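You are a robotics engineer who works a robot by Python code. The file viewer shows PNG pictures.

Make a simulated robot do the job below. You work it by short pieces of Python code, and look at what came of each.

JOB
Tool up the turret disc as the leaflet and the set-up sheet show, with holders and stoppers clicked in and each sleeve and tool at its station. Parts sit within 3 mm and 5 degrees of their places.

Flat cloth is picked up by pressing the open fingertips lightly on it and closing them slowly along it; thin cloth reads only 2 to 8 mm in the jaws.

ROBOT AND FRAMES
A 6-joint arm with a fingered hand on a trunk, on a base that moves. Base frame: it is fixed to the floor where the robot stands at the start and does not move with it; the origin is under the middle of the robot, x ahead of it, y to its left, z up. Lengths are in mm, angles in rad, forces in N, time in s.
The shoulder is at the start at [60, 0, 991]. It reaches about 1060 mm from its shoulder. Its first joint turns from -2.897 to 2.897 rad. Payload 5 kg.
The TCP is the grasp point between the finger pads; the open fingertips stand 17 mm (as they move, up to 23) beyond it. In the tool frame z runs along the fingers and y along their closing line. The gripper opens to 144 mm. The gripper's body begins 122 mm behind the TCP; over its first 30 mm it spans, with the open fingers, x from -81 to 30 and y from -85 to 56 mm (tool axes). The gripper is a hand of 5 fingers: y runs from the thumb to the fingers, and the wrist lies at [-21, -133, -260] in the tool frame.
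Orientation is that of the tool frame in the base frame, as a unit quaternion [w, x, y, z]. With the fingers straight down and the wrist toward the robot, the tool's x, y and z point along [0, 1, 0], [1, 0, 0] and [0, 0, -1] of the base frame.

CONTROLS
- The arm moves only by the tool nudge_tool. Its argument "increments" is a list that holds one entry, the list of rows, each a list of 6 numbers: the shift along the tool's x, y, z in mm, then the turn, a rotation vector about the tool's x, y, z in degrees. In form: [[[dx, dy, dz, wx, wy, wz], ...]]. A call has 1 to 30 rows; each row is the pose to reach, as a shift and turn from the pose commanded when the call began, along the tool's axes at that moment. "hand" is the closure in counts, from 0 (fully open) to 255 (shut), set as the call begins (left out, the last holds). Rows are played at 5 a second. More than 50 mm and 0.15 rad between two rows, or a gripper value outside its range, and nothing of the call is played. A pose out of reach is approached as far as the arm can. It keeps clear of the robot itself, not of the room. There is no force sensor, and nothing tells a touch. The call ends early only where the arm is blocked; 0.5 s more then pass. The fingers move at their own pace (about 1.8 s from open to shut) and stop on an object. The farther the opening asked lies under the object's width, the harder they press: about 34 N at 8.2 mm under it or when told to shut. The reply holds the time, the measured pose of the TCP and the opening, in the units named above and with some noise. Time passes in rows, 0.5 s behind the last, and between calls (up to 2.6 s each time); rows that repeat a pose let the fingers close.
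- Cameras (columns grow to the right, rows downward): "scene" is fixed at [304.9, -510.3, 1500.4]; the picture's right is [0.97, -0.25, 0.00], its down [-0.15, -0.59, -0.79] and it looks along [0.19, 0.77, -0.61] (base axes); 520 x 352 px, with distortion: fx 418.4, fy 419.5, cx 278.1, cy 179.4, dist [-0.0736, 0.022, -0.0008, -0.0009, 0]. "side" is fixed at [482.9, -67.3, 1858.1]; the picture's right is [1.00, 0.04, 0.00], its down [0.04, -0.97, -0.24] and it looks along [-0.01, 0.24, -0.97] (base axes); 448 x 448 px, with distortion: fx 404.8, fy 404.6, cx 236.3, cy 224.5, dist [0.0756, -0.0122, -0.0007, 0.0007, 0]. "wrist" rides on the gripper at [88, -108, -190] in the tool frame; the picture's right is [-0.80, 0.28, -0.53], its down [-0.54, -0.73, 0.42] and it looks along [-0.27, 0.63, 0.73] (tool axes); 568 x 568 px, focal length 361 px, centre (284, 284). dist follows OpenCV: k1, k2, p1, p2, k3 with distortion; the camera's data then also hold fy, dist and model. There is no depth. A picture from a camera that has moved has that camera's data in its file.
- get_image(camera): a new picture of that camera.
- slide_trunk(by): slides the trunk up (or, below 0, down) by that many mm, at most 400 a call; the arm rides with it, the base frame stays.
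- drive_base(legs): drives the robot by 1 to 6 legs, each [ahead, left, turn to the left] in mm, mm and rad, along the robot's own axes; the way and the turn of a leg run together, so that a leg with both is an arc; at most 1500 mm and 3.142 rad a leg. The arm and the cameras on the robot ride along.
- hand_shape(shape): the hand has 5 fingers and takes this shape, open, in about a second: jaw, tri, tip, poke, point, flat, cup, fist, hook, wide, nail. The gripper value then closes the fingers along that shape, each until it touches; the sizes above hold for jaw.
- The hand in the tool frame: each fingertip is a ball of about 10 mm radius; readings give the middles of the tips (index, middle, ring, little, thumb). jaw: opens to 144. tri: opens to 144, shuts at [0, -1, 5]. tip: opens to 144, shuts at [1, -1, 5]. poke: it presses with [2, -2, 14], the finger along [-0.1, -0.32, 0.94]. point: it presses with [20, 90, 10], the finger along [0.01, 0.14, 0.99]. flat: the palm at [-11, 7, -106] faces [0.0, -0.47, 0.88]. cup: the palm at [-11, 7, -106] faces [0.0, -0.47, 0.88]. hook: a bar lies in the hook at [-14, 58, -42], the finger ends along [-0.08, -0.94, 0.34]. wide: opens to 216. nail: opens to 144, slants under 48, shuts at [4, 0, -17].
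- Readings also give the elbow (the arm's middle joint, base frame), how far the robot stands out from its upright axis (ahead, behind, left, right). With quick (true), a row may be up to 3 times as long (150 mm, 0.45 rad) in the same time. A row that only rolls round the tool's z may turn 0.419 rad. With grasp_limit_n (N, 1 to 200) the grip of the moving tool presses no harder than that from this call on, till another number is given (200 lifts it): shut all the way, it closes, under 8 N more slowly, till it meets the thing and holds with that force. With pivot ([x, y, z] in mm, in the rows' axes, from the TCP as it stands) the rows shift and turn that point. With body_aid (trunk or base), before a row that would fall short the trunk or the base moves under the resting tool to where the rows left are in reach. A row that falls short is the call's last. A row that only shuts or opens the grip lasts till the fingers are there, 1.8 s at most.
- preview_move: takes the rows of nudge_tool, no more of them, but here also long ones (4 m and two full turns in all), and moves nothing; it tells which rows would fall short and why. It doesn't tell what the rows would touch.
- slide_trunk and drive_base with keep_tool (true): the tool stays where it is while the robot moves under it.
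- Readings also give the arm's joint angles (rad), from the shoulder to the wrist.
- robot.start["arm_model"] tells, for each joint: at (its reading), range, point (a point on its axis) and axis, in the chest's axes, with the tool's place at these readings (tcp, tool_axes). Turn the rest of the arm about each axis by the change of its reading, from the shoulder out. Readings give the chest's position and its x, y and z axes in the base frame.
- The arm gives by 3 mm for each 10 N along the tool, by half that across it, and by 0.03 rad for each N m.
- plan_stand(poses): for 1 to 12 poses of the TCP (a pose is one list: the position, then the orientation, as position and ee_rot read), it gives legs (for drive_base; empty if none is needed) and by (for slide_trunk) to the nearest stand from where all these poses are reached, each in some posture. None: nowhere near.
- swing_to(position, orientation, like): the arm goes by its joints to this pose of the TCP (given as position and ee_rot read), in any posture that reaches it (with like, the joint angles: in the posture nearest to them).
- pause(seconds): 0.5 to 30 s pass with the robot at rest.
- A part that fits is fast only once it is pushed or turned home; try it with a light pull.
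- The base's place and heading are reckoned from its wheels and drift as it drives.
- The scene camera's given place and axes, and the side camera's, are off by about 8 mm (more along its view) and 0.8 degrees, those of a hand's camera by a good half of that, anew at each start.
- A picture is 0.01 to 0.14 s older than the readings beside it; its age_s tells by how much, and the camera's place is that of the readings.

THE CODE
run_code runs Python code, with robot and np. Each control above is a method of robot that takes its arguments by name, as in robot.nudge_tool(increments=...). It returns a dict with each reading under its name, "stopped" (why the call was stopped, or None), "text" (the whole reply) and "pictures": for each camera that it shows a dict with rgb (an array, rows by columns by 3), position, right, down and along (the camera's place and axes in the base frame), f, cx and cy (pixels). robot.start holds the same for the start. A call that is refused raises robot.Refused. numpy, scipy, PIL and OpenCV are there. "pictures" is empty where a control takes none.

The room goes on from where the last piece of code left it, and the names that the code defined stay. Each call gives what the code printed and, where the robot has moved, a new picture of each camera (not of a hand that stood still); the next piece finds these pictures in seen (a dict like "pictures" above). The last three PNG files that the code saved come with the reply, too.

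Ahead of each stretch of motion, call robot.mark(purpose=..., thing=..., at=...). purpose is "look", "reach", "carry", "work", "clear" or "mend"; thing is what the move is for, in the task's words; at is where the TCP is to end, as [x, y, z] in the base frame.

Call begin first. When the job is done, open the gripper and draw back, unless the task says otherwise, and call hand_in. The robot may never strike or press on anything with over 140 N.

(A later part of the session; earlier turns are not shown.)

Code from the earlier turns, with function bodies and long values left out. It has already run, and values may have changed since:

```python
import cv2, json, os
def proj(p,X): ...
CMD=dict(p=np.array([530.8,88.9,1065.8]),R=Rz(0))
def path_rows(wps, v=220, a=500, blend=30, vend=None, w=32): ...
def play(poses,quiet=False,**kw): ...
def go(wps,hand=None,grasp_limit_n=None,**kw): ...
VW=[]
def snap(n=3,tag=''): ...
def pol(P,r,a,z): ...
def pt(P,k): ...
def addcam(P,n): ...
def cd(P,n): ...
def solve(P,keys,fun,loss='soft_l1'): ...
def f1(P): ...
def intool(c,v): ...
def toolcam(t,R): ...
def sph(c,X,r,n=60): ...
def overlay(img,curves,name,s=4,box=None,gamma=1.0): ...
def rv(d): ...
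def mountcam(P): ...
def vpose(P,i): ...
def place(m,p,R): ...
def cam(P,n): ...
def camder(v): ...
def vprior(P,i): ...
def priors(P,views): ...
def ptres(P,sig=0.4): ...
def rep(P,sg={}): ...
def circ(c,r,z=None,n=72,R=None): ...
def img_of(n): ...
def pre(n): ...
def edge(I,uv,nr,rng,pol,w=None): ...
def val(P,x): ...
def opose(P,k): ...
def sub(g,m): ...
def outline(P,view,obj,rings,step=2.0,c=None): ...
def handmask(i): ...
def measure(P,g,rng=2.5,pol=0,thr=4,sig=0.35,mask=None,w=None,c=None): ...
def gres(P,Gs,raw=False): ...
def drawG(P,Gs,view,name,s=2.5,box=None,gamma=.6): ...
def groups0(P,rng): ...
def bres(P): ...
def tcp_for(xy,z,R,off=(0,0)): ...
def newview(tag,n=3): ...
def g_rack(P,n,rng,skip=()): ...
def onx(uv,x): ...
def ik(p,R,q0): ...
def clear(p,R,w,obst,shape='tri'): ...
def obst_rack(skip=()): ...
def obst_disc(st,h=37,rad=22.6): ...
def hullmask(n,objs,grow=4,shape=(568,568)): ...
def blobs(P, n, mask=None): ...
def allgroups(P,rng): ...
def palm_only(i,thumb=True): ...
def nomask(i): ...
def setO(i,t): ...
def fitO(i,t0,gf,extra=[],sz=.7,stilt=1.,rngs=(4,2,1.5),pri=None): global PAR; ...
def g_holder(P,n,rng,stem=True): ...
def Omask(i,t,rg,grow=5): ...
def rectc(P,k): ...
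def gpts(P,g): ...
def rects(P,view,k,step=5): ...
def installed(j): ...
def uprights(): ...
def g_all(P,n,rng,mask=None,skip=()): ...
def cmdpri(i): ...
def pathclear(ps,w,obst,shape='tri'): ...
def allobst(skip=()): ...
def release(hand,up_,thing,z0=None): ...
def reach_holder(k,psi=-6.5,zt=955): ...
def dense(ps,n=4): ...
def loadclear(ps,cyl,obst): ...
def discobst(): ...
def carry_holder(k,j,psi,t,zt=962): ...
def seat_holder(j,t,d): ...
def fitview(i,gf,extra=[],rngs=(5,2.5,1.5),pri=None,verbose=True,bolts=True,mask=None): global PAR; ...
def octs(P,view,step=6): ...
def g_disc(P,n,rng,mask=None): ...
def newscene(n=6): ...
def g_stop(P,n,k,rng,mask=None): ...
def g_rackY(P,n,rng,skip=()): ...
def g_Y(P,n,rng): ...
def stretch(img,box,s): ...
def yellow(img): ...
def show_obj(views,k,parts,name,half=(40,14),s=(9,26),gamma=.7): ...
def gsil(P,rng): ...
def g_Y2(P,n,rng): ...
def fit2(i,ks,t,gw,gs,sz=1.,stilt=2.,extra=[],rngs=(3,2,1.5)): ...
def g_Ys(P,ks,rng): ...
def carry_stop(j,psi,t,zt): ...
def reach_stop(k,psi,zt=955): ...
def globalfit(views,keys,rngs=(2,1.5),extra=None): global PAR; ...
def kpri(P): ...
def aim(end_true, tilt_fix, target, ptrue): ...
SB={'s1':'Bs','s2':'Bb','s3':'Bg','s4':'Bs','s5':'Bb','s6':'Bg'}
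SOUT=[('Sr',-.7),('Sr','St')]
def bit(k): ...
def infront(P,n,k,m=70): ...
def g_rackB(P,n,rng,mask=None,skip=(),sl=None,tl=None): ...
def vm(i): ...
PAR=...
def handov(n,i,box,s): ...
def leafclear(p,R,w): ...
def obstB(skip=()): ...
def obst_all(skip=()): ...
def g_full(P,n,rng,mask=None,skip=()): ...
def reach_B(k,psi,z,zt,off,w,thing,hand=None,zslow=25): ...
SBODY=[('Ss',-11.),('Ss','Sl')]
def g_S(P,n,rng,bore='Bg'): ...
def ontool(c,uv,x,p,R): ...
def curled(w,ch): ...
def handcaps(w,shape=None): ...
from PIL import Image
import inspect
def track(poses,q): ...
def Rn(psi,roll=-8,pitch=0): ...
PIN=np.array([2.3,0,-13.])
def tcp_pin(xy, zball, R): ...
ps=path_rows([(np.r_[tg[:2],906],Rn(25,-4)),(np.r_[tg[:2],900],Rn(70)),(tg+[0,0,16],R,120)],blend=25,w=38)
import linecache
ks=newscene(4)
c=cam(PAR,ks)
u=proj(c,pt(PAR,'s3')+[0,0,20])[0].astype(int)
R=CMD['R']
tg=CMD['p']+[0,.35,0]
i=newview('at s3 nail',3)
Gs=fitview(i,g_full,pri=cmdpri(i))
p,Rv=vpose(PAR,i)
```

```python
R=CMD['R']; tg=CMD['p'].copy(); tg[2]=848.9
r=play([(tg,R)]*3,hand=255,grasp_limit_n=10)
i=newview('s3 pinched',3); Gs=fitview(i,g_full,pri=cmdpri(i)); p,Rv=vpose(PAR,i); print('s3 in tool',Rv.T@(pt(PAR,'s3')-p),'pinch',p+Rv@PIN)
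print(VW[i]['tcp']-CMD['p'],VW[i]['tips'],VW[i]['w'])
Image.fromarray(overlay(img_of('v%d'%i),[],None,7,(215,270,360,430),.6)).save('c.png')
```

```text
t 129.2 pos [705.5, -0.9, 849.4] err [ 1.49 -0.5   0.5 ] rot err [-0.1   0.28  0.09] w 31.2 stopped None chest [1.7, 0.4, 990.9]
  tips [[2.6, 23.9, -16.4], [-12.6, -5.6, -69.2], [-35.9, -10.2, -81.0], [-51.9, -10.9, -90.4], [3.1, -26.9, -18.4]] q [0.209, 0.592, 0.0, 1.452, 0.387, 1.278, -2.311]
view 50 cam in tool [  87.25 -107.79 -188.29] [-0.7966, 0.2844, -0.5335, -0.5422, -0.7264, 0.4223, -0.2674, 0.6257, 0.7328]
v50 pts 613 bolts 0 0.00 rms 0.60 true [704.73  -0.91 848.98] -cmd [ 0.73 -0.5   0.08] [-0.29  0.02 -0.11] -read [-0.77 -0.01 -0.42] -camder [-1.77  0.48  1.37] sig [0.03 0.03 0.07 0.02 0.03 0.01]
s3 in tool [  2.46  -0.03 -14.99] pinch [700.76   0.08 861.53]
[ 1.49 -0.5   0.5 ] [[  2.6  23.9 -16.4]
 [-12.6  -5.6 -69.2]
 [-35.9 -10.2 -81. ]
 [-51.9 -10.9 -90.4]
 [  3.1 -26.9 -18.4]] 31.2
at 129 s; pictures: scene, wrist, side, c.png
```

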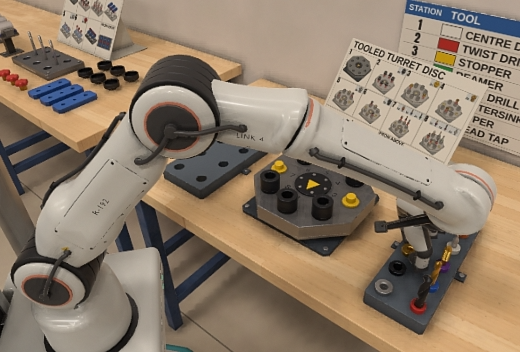

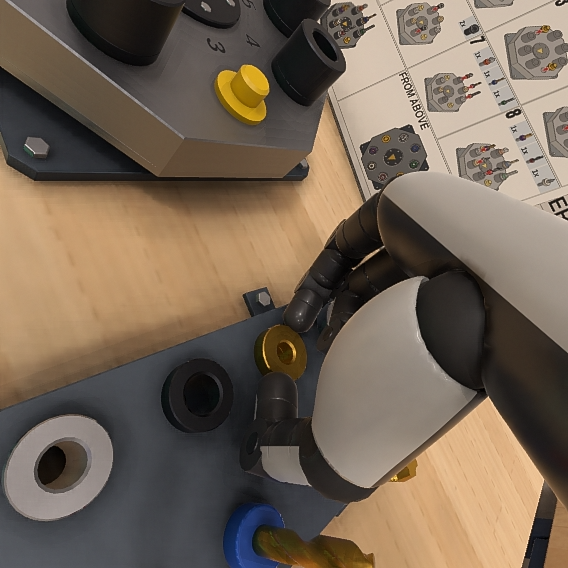

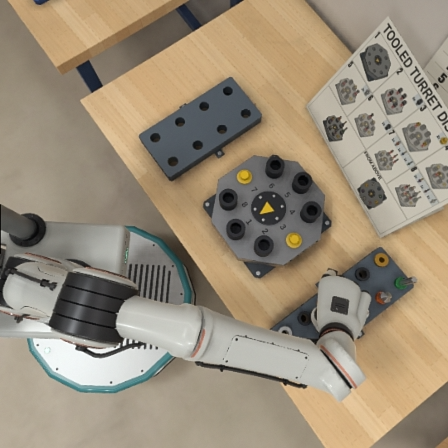

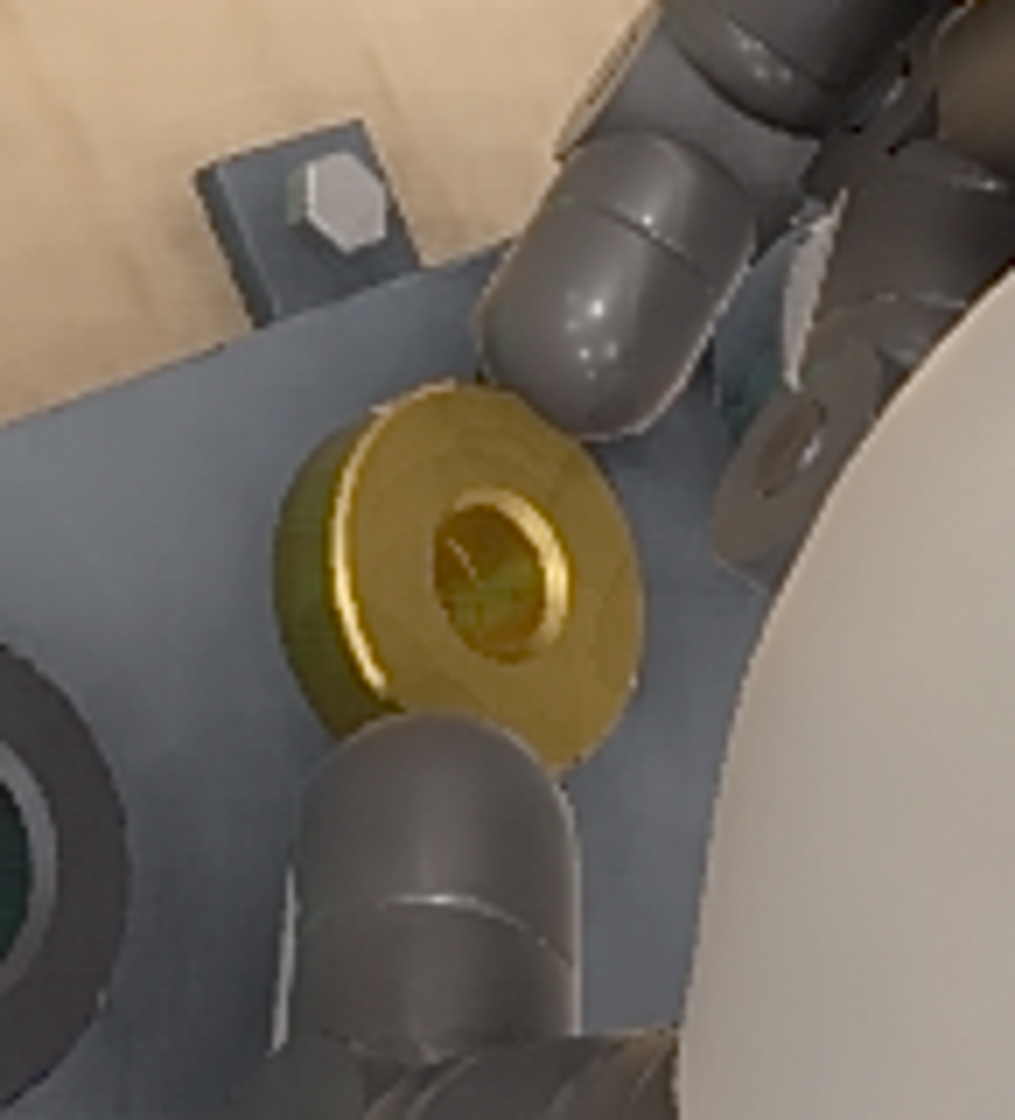

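```python
R=CMD['R']; p0=CMD['p'].copy()
robot.mark(purpose='carry',thing='gold sleeve',at=[float(x) for x in tcp_pin(pt(PAR,'K1'),933,R)])
r=play([(p0+[0,0,d],R) for d in (4,11,18)])
i=newview('s3 lifted',3)
tS=np.array([2.46,-0.03,-14.99])
print(SOUT,SBODY,SB)
m=Omask(i,tS,SOUT+SBODY if isinstance(SOUT,list) else SOUT)
Gs=fitview(i,lambda P,n,rng:g_full(P,n,rng,m,('s3',)),pri=cmdpri(i),mask=m)
print(VW[i]['tcp']-CMD['p'],VW[i]['tips'],VW[i]['w'])
Image.fromarray(overlay(img_of('v%d'%i),[],None,7,(215,270,360,430),.6)).save('c.png')
```

```text
t 130.2 pos [704.0, -2.3, 866.1] err [-0.01 -1.9  -0.8 ] rot err [-0.22  0.29  0.08] w 24.2 stopped None chest [1.7, 0.3, 990.9]
  tips [[3.3, 22.2, -14.7], [-12.5, -4.1, -82.8], [-34.7, -8.3, -91.2], [-52.0, -8.5, -99.5], [2.9, -24.8, -17.0]] q [0.209, 0.569, 0.0, 1.44, 0.365, 1.307, -2.297]
view 51 cam in tool [  87.23 -106.17 -189.92] [-0.7962, 0.2818, -0.5354, -0.5418, -0.7261, 0.4235, -0.2694, 0.6272, 0.7308]
[('Sr', -0.7), ('Sr', 'St')] [('Ss', -11.0), ('Ss', 'Sl')] {'s1': 'Bs', 's2': 'Bb', 's3': 'Bg', 's4': 'Bs', 's5': 'Bb', 's6': 'Bg'}
v51 pts 694 bolts 2 0.19 rms 0.52 true [703.83  -0.96 866.85] -cmd [-0.17 -0.56 -0.05] [-0.33 -0.03 -0.08] -read [-0.17  1.34  0.75] -camder [-1.79 -0.1   0.46] sig [0.03 0.03 0.07 0.02 0.03 0.01]
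[-0.01 -1.9  -0.8 ] [[  3.3  22.2 -14.7]
 [-12.5  -4.1 -82.8]
 [-34.7  -8.3 -91.2]
 [-52.   -8.5 -99.5]
 [  2.9 -24.8 -17. ]] 24.2
at 130 s; pictures: scene, wrist, side, c.png
```

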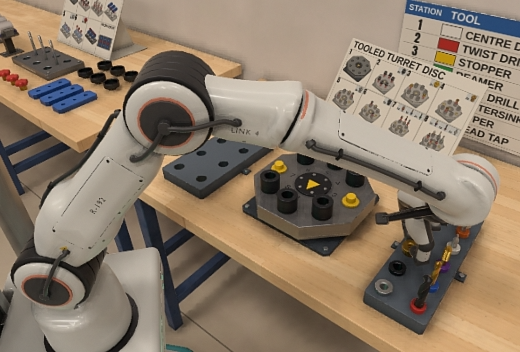

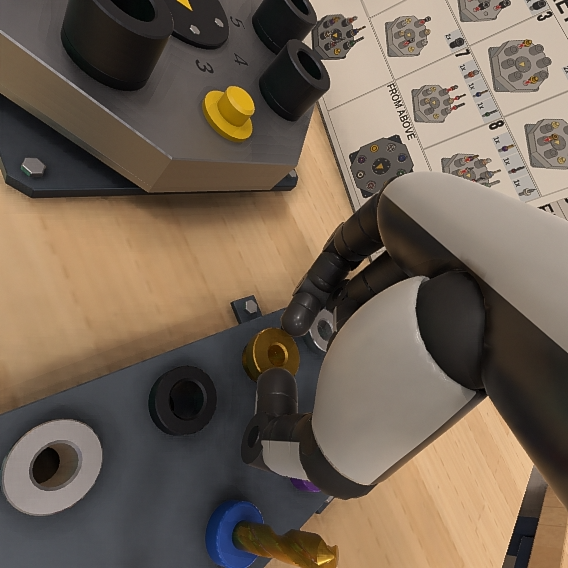

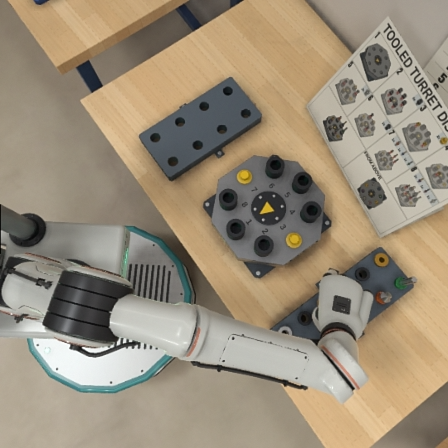

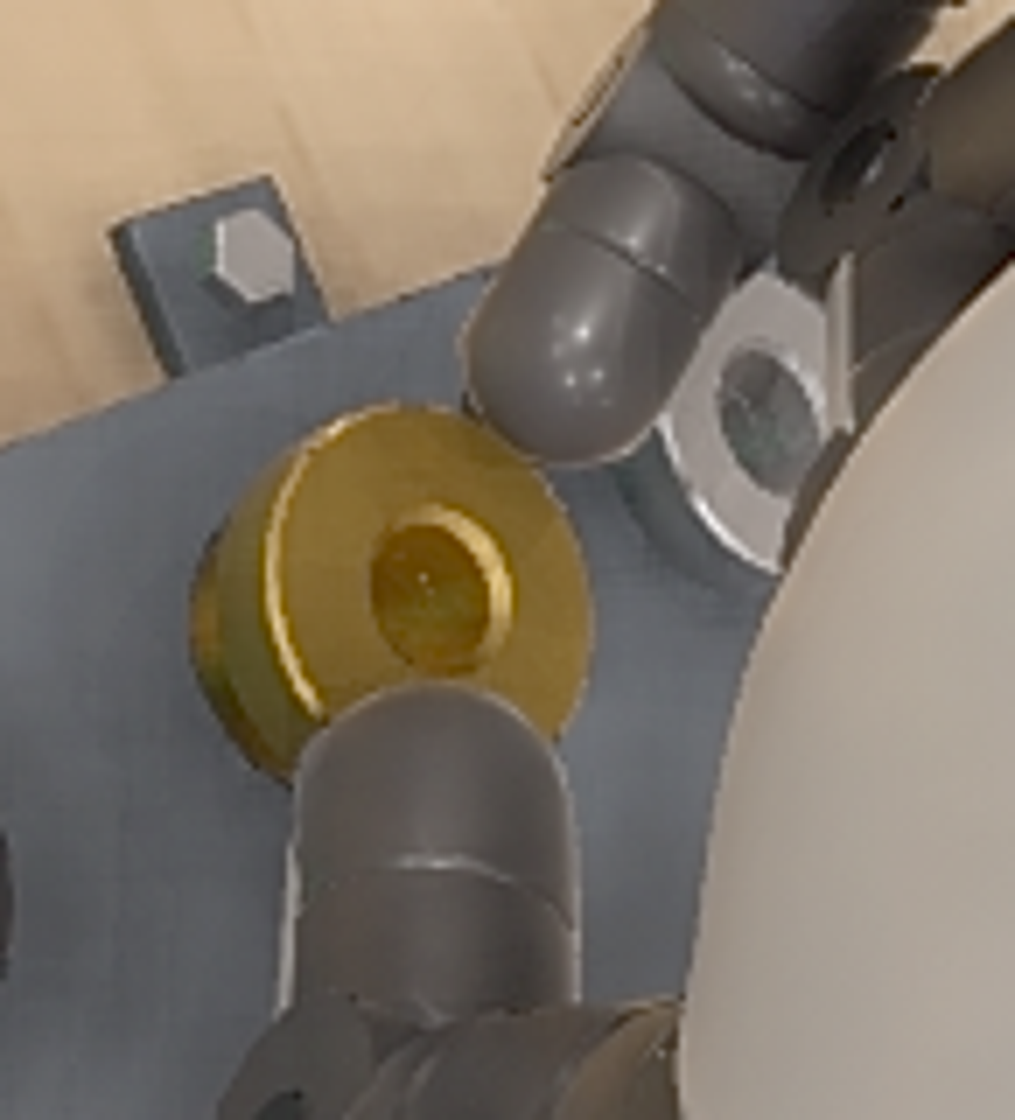

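```python
i0=i
i=newview('s3 lifted 2',4)
Gs=fitview(i,lambda P,n,rng:g_full(P,n,rng,m,('s3',)),pri=cmdpri(i),mask=m)
print(VW[i]['tips'],VW[i]['w'])
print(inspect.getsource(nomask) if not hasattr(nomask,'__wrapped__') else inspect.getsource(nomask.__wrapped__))
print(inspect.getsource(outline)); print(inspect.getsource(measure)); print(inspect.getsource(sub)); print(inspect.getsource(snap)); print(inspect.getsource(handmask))
ims=[]
p,Rv=vpose(PAR,i)
for dz in (8,10,12):
    X=pt(PAR,'s3')+[0,0,dz]; PAR.update(Ox=X[0],Oy=X[1],Oz=X[2],Otx=0,Oty=0); n='v%d'%i; c=cam(PAR,n)
    ims.append(overlay(img_of(n),[(proj(c,gpts(PAR,outline(PAR,n,'O',rg,2))),col) for rg,col in [(SOUT,(0,255,0)),([('Bg',-1.)],(255,0,0)),([('Ss',-11.),('Ss',-11.4-dz)],(0,255,255))]],None,7,(230,305,320,400),.6))
Image.fromarray(np.hstack(ims)).save('c.png')
```

```text
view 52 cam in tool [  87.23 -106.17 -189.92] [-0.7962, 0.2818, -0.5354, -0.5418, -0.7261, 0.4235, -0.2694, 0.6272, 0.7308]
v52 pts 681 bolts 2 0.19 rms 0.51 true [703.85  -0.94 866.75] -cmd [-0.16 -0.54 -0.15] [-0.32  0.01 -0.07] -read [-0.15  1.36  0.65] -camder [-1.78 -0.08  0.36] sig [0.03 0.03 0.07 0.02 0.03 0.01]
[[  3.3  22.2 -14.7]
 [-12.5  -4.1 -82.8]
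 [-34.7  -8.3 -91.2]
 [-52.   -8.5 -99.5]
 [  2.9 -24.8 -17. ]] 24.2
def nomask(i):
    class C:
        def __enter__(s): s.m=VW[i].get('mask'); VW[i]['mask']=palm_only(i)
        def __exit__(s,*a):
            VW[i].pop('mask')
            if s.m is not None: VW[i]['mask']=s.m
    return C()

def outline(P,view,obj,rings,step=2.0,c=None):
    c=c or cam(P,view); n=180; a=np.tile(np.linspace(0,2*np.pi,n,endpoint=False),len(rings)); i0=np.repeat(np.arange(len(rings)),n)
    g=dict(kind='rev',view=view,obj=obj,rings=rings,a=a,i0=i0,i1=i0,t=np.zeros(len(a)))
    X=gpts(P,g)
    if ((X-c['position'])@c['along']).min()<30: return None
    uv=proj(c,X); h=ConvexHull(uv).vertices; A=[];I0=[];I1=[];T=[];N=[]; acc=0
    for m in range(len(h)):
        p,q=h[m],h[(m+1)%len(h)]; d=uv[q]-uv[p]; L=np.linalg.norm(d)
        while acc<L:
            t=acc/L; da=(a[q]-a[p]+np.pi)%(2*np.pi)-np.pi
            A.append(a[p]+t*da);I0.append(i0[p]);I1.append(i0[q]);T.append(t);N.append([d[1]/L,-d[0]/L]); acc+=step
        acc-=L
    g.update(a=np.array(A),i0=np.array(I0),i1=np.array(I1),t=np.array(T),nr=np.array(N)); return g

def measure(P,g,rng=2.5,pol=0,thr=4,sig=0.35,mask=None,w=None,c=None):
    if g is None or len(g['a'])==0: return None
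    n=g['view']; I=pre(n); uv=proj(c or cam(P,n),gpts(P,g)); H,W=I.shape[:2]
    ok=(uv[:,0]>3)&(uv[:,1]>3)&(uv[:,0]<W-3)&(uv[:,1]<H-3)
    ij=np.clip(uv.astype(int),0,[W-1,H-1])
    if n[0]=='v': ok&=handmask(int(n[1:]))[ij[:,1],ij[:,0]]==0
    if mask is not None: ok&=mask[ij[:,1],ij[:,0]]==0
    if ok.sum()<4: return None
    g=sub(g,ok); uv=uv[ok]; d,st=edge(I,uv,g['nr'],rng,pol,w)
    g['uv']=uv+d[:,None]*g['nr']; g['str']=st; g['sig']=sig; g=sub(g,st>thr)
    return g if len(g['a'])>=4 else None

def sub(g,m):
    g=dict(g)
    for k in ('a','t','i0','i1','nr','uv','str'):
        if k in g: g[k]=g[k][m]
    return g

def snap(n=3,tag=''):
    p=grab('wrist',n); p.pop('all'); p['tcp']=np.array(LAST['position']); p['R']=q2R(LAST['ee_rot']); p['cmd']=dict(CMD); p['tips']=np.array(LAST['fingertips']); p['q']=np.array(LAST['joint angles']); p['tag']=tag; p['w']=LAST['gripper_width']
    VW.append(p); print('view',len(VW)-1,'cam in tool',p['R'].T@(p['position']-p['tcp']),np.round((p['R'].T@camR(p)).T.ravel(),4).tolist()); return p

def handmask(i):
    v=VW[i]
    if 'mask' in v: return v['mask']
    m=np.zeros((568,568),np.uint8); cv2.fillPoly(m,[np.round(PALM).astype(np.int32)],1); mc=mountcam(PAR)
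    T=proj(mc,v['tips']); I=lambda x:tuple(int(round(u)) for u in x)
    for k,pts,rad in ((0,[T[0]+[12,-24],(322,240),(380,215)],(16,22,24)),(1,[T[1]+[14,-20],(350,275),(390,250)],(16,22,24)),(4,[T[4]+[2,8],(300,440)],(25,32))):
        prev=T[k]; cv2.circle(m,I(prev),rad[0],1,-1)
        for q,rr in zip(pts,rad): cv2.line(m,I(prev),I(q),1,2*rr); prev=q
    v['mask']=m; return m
at 130 s; pictures: c.png
```

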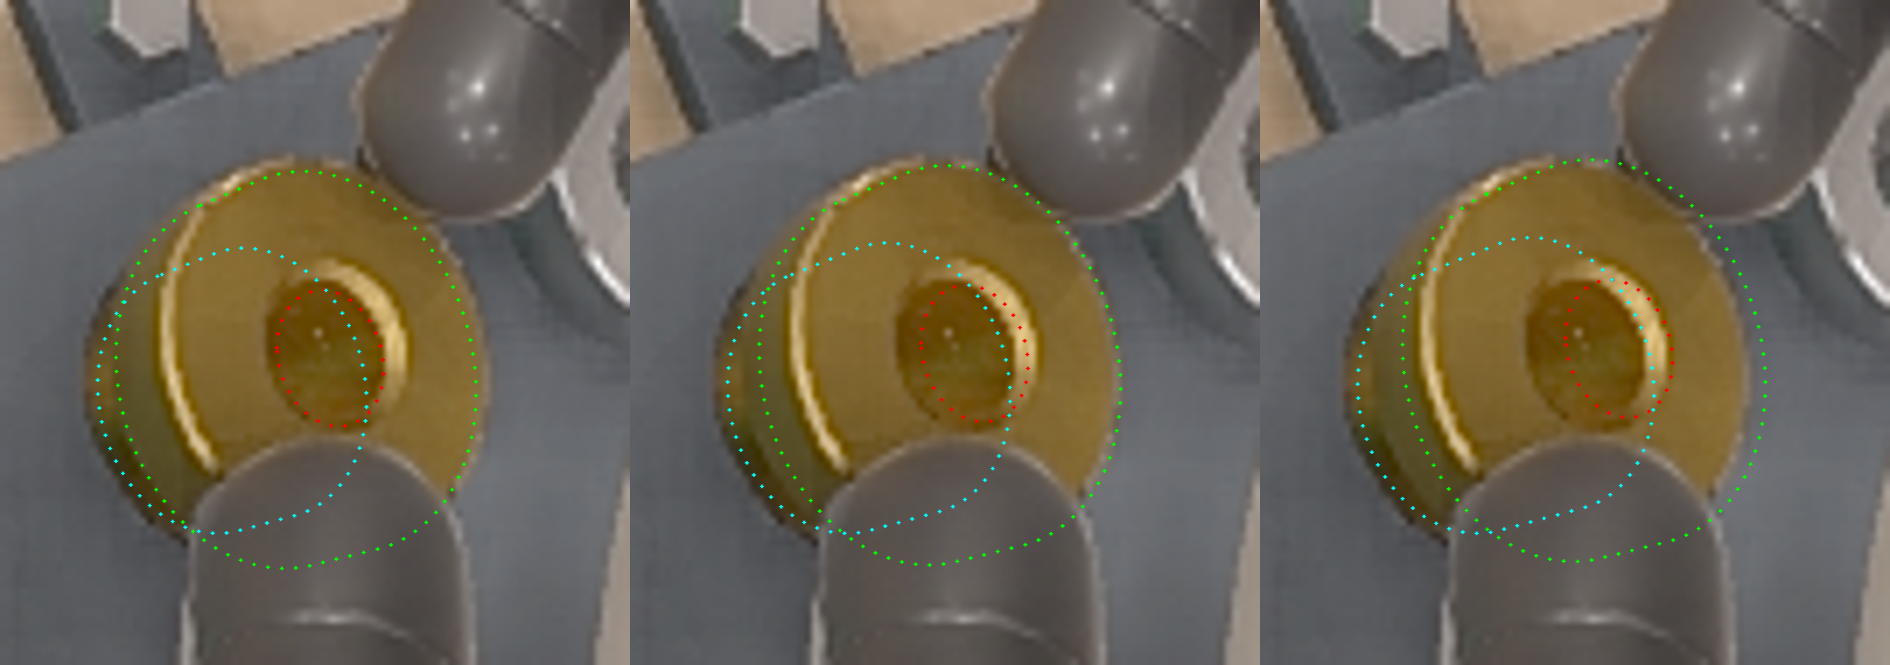

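```python
def tipmask(i,grow=2.0):
    v=VW[i]; m=palm_only(i).copy(); mc=mountcam(PAR); T=v['tips']; I=lambda x:tuple(int(round(u)) for u in x)
    for k,rad,back in ((0,9.5,[2,24,-5]),(4,11.5,[0,-28,-6])):
        for t in np.linspace(0,1,8):
            X=T[k]+t*np.array(back); d=(X-mc['position'])@mc['along']; cv2.circle(m,I(proj(mc,X)[0]),int(rad*mc['f']/d*1.04+grow+.5),1,-1)
    return m
class usemask:
    def __init__(s,i,m): s.i=i; s.mm=m
    def __enter__(s): s.m=VW[s.i].get('mask'); VW[s.i]['mask']=s.mm
    def __exit__(s,*a):
        VW[s.i].pop('mask')
        if s.m is not None: VW[s.i]['mask']=s.m
print({k:round(float(PAR[k]),2) for k in ('Sr','St','Ss','Sl','Bg','Bs','Bb','zs')})
ims=[]
for i_,X in ((48,pt(PAR,'s3')),(50,pt(PAR,'s3')),(52,pt(PAR,'s3')+[0,0,10])):
    PAR.update(Ox=X[0],Oy=X[1],Oz=X[2],Otx=0,Oty=0); n='v%d'%i_; c=cam(PAR,n)
    ims.append(overlay(img_of(n),[(proj(c,gpts(PAR,outline(PAR,n,'O',rg,2))),col) for rg,col in [(SOUT,(0,255,0)),([('Bg',-1.)],(255,0,0)),([('Sr',-.7)],(0,255,255))]],None,8,(236,310,316,395),.6))
Image.fromarray(np.hstack(ims)).save('c.png')
ks=newscene(6); print(ks)
c=cam(PAR,ks); u=proj(c,pt(PAR,'s3')+[0,0,10])[0].astype(int)
ims=[]
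for n,dz in (('scene36',0),(ks,10),(ks,17)):
    X=pt(PAR,'s3')+[0,0,dz]; PAR.update(Ox=X[0],Oy=X[1],Oz=X[2])
    ims.append(overlay(img_of(n),[(proj(c,gpts(PAR,outline(PAR,n,'O',SOUT,1))),(0,255,0))],None,16,(u[0]-20,u[1]-20,u[0]+20,u[1]+20),.7))
Image.fromarray(np.hstack(ims)).save('b.png')
```

```text
{'Sr': 16.71, 'St': -9.83, 'Ss': 12.2, 'Sl': -38.0, 'Bg': 5.98, 'Bs': 7.5, 'Bb': 8.89, 'zs': 863.48}
scene37
at 130 s; pictures: c.png, b.png
```

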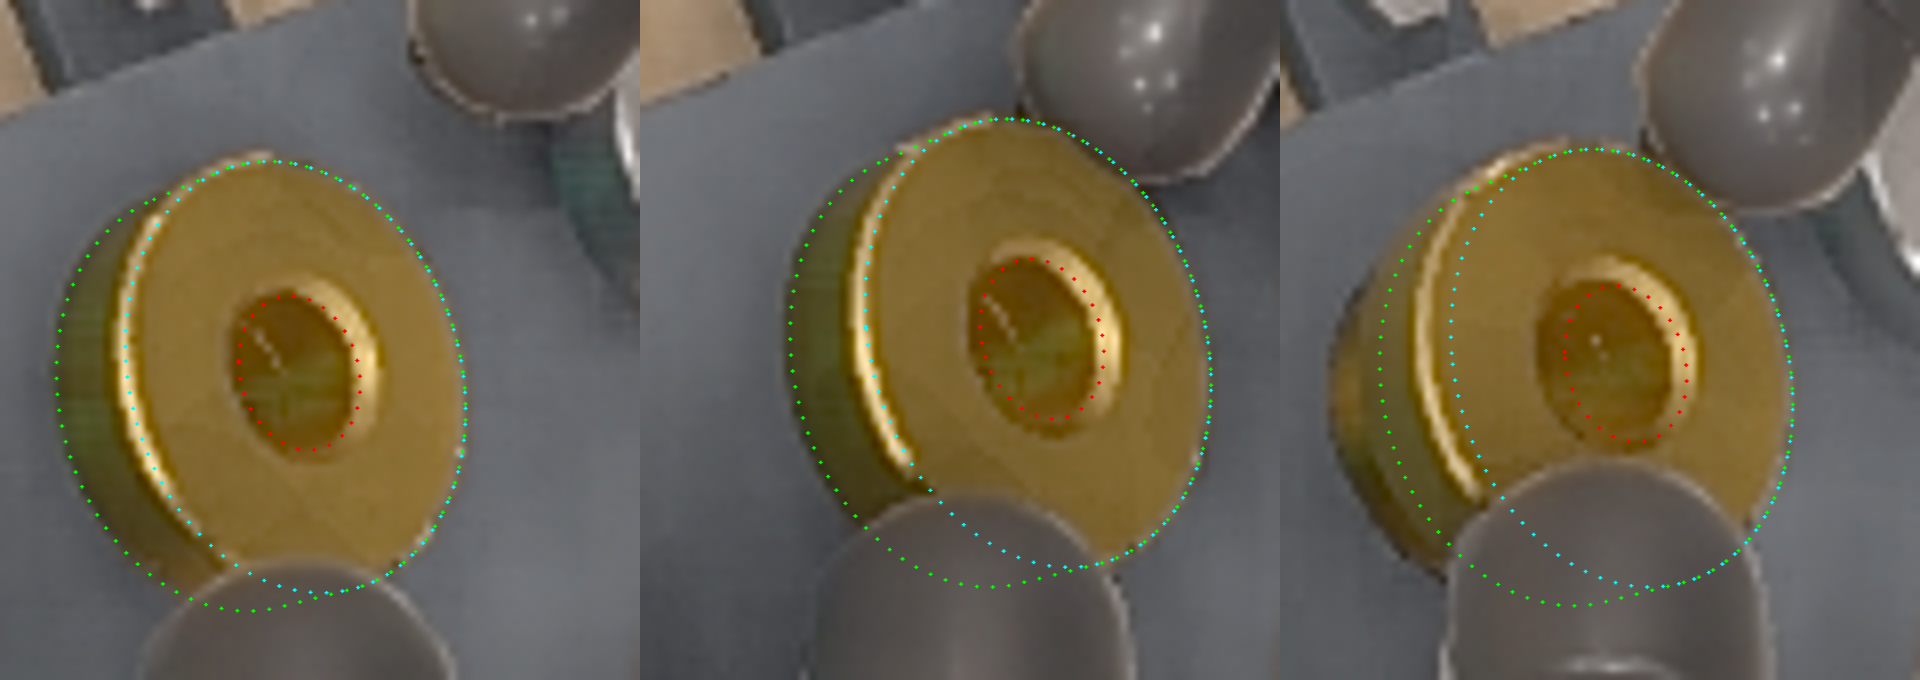

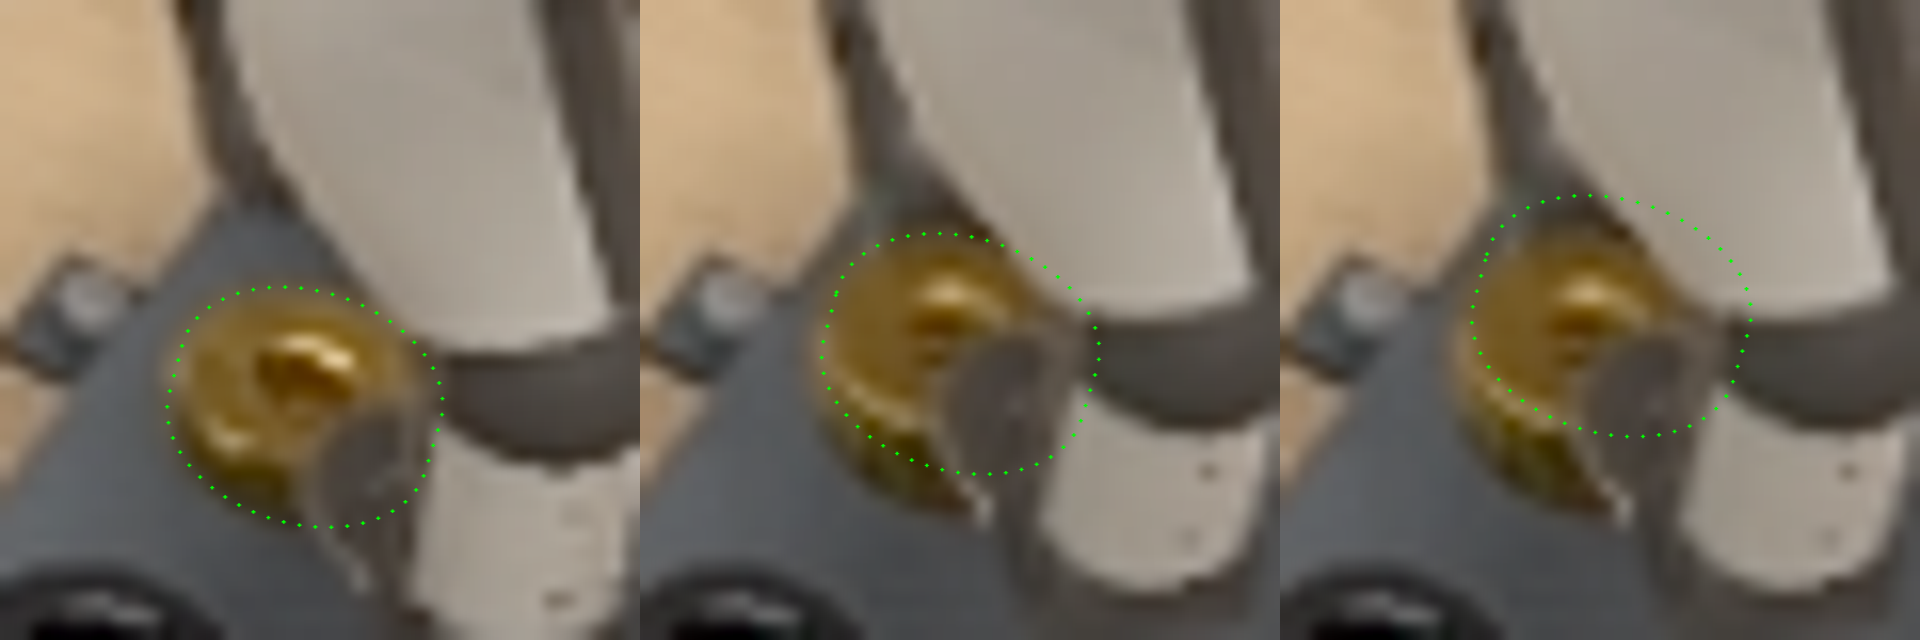

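```python
def ridge(P,g,rng,thr=8,sig=.4):
    # bright line (chamfer highlight) along normal
    from scipy.ndimage import map_coordinates
    n=g['view']; I=img_of(n).astype(float).mean(2); uv=proj(cam(P,n),gpts(P,g)); s=np.arange(-rng-2,rng+2.01,.25)
    pts=uv[:,None,:]+s[None,:,None]*g['nr'][:,None,:]
    V=map_coordinates(I,[pts[...,1]-PIXOFF,pts[...,0]-PIXOFF],order=3,mode='nearest')
    Rg=V[:,8:-8]-(V[:,:-16]+V[:,16:])/2; k=Rg.argmax(1); st=Rg.max(1); d=s[8:-8][k]
    ij=np.clip(uv.astype(int),0,567); ok=(st>thr)&(handmask(int(n[1:]))[ij[:,1],ij[:,0]]==0)
    g=dict(g); g['uv']=uv+d[:,None]*g['nr']; g['str']=st; g['sig']=sig; g=sub(g,ok); return g if len(g['a'])>=4 else None
```

```text
at 130 s; pictures: none, as the robot has not moved
```

```python
PIXOFF=.5
PAR.setdefault('Sc',16.2); PAR.setdefault('Sd',6.9)
def g_S2(P,n,rng,bore='Bg',body=False):
    i=int(n[1:]); Gs=[]
    with usemask(i,tipmask(i)):
        g=outline(P,n,'O',[('Sr',-.7)],1.5); Gs.append(measure(P,sub(g,g['nr']@[.95,-.3]>.15),rng,0,thr=4,sig=.4))
        g=outline(P,n,'O',[('Sc',-.4)],1.5); Gs.append(ridge(P,sub(g,g['nr']@[-.95,-.1]>.3),rng))
        g=outline(P,n,'O',[('Sd',-.5)],1.2); Gs.append(ridge(P,sub(g,g['nr']@[.85,-.5]>.4),rng))
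        g=outline(P,n,'O',[('Sr','St')],1.5); Gs.append(measure(P,sub(g,g['nr']@[-.95,-.1]>.45),rng,0,thr=3,sig=.7))
    return Gs
def tin(i,X): p,R=vpose(PAR,i); return R.T@(X-p)
for i_ in (48,49,50):
    Gs,t=fitO(i_,tin(i_,pt(PAR,'s3')),g_S2,['Sc','Sd'],sz=.3,stilt=.3,rngs=(2,1.5,1.5))
ims=[]
for i_ in (48,49,50,51,52):
    Gs,t=fitO(i_,tin(i_,pt(PAR,'s3')+[0,0,10 if i_>50 else 0]),g_S2,[],sz=3,stilt=8,rngs=(4,3,2,1.5))
    n='v%d'%i_; c=cam(PAR,n)
    if i_ in (48,50,52): ims.append(overlay(img_of(n),[(proj(c,gpts(PAR,g)),(0,255,0)) for g in Gs]+[(g['uv'],(255,0,0)) for g in Gs],None,8,(236,310,316,395),.6))
Image.fromarray(np.hstack(ims)).save('c.png')
```

```text
O [700.01   0.22 863.53] tilt [-0.   -0.17] in tool [ 4.24  0.41 -2.19] axis in tool [ -7.91  -0.32 -56.75] pts [34, 41, 21, 36] rms 0.27 sig [0.24 0.17 0.29 0.28 0.33 0.15 0.16] {'Sc': 16.71, 'Sd': 6.56}
O [699.94   0.18 863.7 ] tilt [-0.02 -0.32] in tool [  3.03  -0.48 -15.4 ] axis in tool [ -7.7   -0.18 -56.78] pts [44, 44, 21, 36] rms 0.34 sig [0.31 0.21 0.37 0.27 0.42 0.15 0.15] {'Sc': 16.69, 'Sd': 6.48}
O [699.83  -0.22 863.62] tilt [-0.02 -0.11] in tool [  2.84  -0.51 -15.18] axis in tool [ -7.91  -0.29 -56.75] pts [27, 35, 21, 27] rms 0.25 sig [0.28 0.2  0.32 0.28 0.3  0.16 0.16] {'Sc': 16.93, 'Sd': 6.56}
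O [700.58   0.58 862.83] tilt [-0.31 -0.38] in tool [ 3.87  0.88 -1.44] axis in tool [ -7.64  -0.06 -56.79] pts [37, 41, 21, 31] rms 0.31 sig [0.72 0.51 1.05 0.75 0.71] {}
O [700.02   0.17 863.74] tilt [-0.48 -0.07] in tool [  2.95  -0.47 -15.43] axis in tool [ -7.83   0.33 -56.76] pts [38, 44, 22, 33] rms 0.36 sig [0.69 0.48 0.94 0.65 0.62] {}
O [699.22  -0.65 864.44] tilt [-0.18  0.13] in tool [  3.21  -1.08 -16.06] axis in tool [ -8.1   -0.08 -56.72] pts [28, 35, 21, 33] rms 0.19 sig [0.74 0.53 1.   0.85 0.69] {}
O [698.56  -0.01 873.6 ] tilt [ 1.84 -3.92] in tool [ 4.34 -0.31 -7.43] axis in tool [ -4.69  -2.99 -57.03] pts [22, 35, 21, 26] rms 0.27 sig [0.8  0.59 1.15 1.09 0.85] {}
O [698.61  -0.01 873.46] tilt [ 1.87 -3.95] in tool [ 4.32 -0.32 -7.39] axis in tool [ -4.62  -3.03 -57.03] pts [24, 35, 21, 28] rms 0.32 sig [0.79 0.58 1.14 1.08 0.85] {}
at 130 s; pictures: c.png
```

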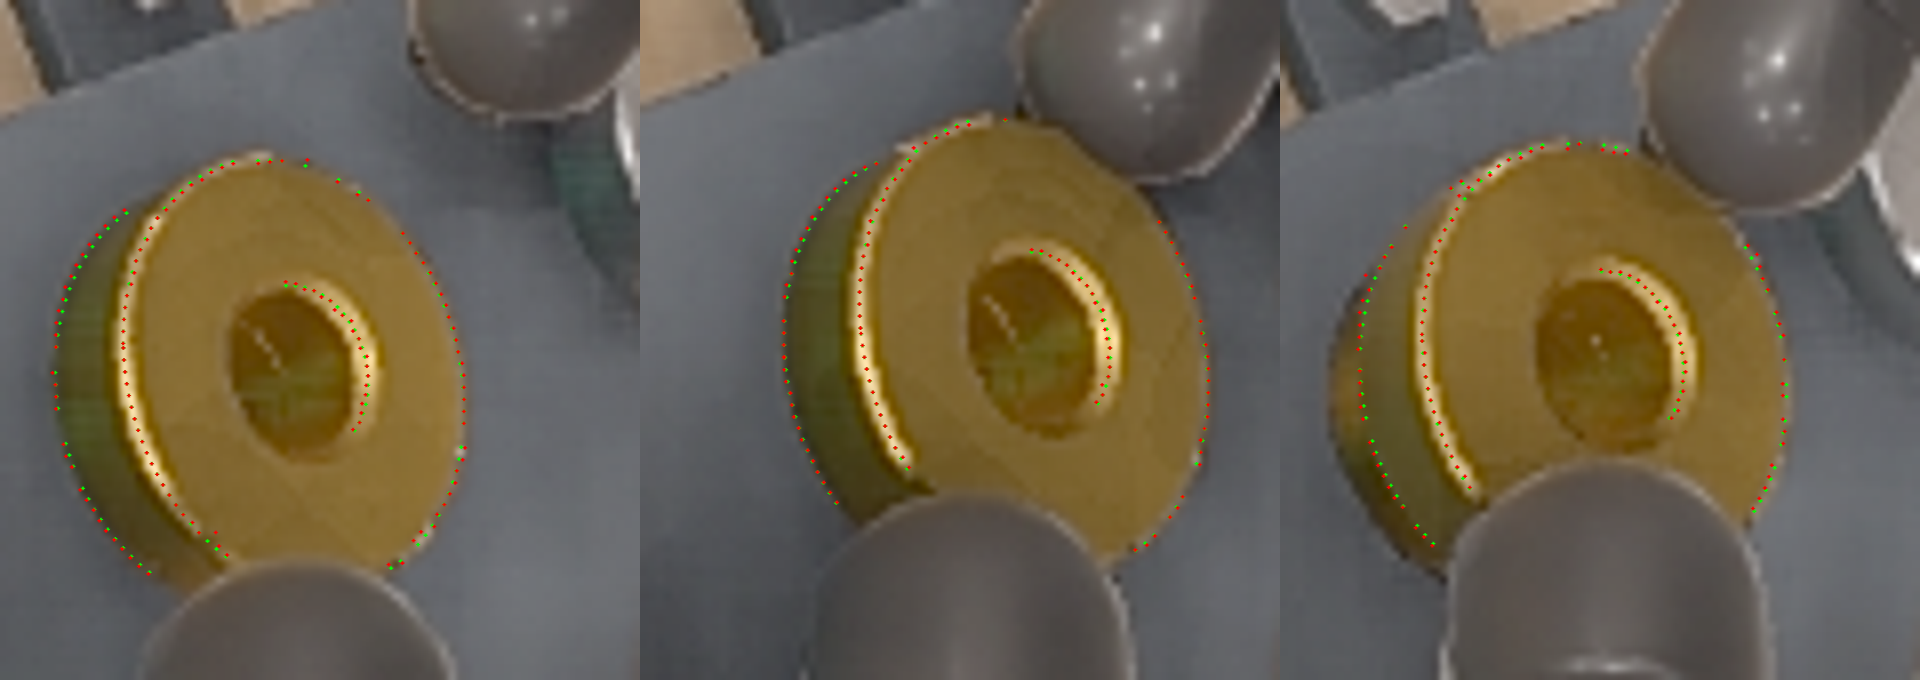

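```python
p,Rv=vpose(PAR,52); c,Ro=opose(PAR,'O'); e=c-Ro[:,2]*(c[2]-852); print('axis at rack level',e,pt(PAR,'s3'))
pn,Rn_=aim(e,(-PAR['Otx'],-PAR['Oty']),[*pt(PAR,'s3')[:2],862],p)
ps=path_rows([(pn,Rn_)],v=45,w=12); print(len(ps),pathclear(dense(ps),26,obst_all(('s3',))))
r=play(ps)
i=newview('s3 lifted 3',4); tS=t
m=Omask(i,tS,SOUT+SBODY)
Gs=fitview(i,lambda P,n,rng:g_full(P,n,rng,m,('s3',)),pri=cmdpri(i),mask=m)
Gs,t=fitO(i,tS,g_S2,[],sz=3,stilt=8,rngs=(4,3,2,1.5)); n='v%d'%i; c=cam(PAR,n)
Image.fromarray(np.hstack([overlay(img_of(n),[(proj(c,gpts(PAR,g)),(0,255,0)) for g in Gs]+[(g['uv'],(255,0,0)) for g in Gs],None,9,(222,305,322,410),.6),overlay(img_of(n),[],None,9,(222,305,322,410),.6)])).save('c.png')
```

```text
axis at rack level [700.08   0.69 852.06] [700.32   0.16 863.48]
3 (18.0, 't2b')
t 131.3 pos [705.9, -2.0, 876.7] err [ 0.65 -1.55  0.11] rot err [-0.12  0.01  0.05] w 13.8 stopped None chest [1.7, 0.3, 991.0]
  tips [[4.9, 13.3, -18.1], [-13.2, -3.8, -81.8], [-36.3, -7.2, -92.4], [-52.0, -8.5, -99.5], [4.9, -15.5, -19.8]] q [0.19, 0.604, 0.0, 1.346, 0.257, 1.393, -2.215]
view 53 cam in tool [  88.45 -107.12 -190.12] [-0.7965, 0.2828, -0.5345, -0.5423, -0.725, 0.4245, -0.2675, 0.628, 0.7308]
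v53 pts 736 bolts 2 0.19 rms 0.46 true [705.59  -0.66 876.56] -cmd [ 0.34 -0.21 -0.03] [-0.2  -0.16 -0.03] -read [-0.31  1.34 -0.14] -camder [-0.2   0.24 -0.32] sig [0.03 0.03 0.07 0.02 0.03 0.01]
O [701.57   1.86 884.43] tilt [  7.26 -13.32] in tool [ 3.8   1.16 -8.28] axis in tool [  6.63 -12.71 -55.48] pts [4, 16] rms 0.67 sig [1.42 1.26 2.68 7.68 3.16] {}
at 131 s; pictures: scene, wrist, side, c.png
```

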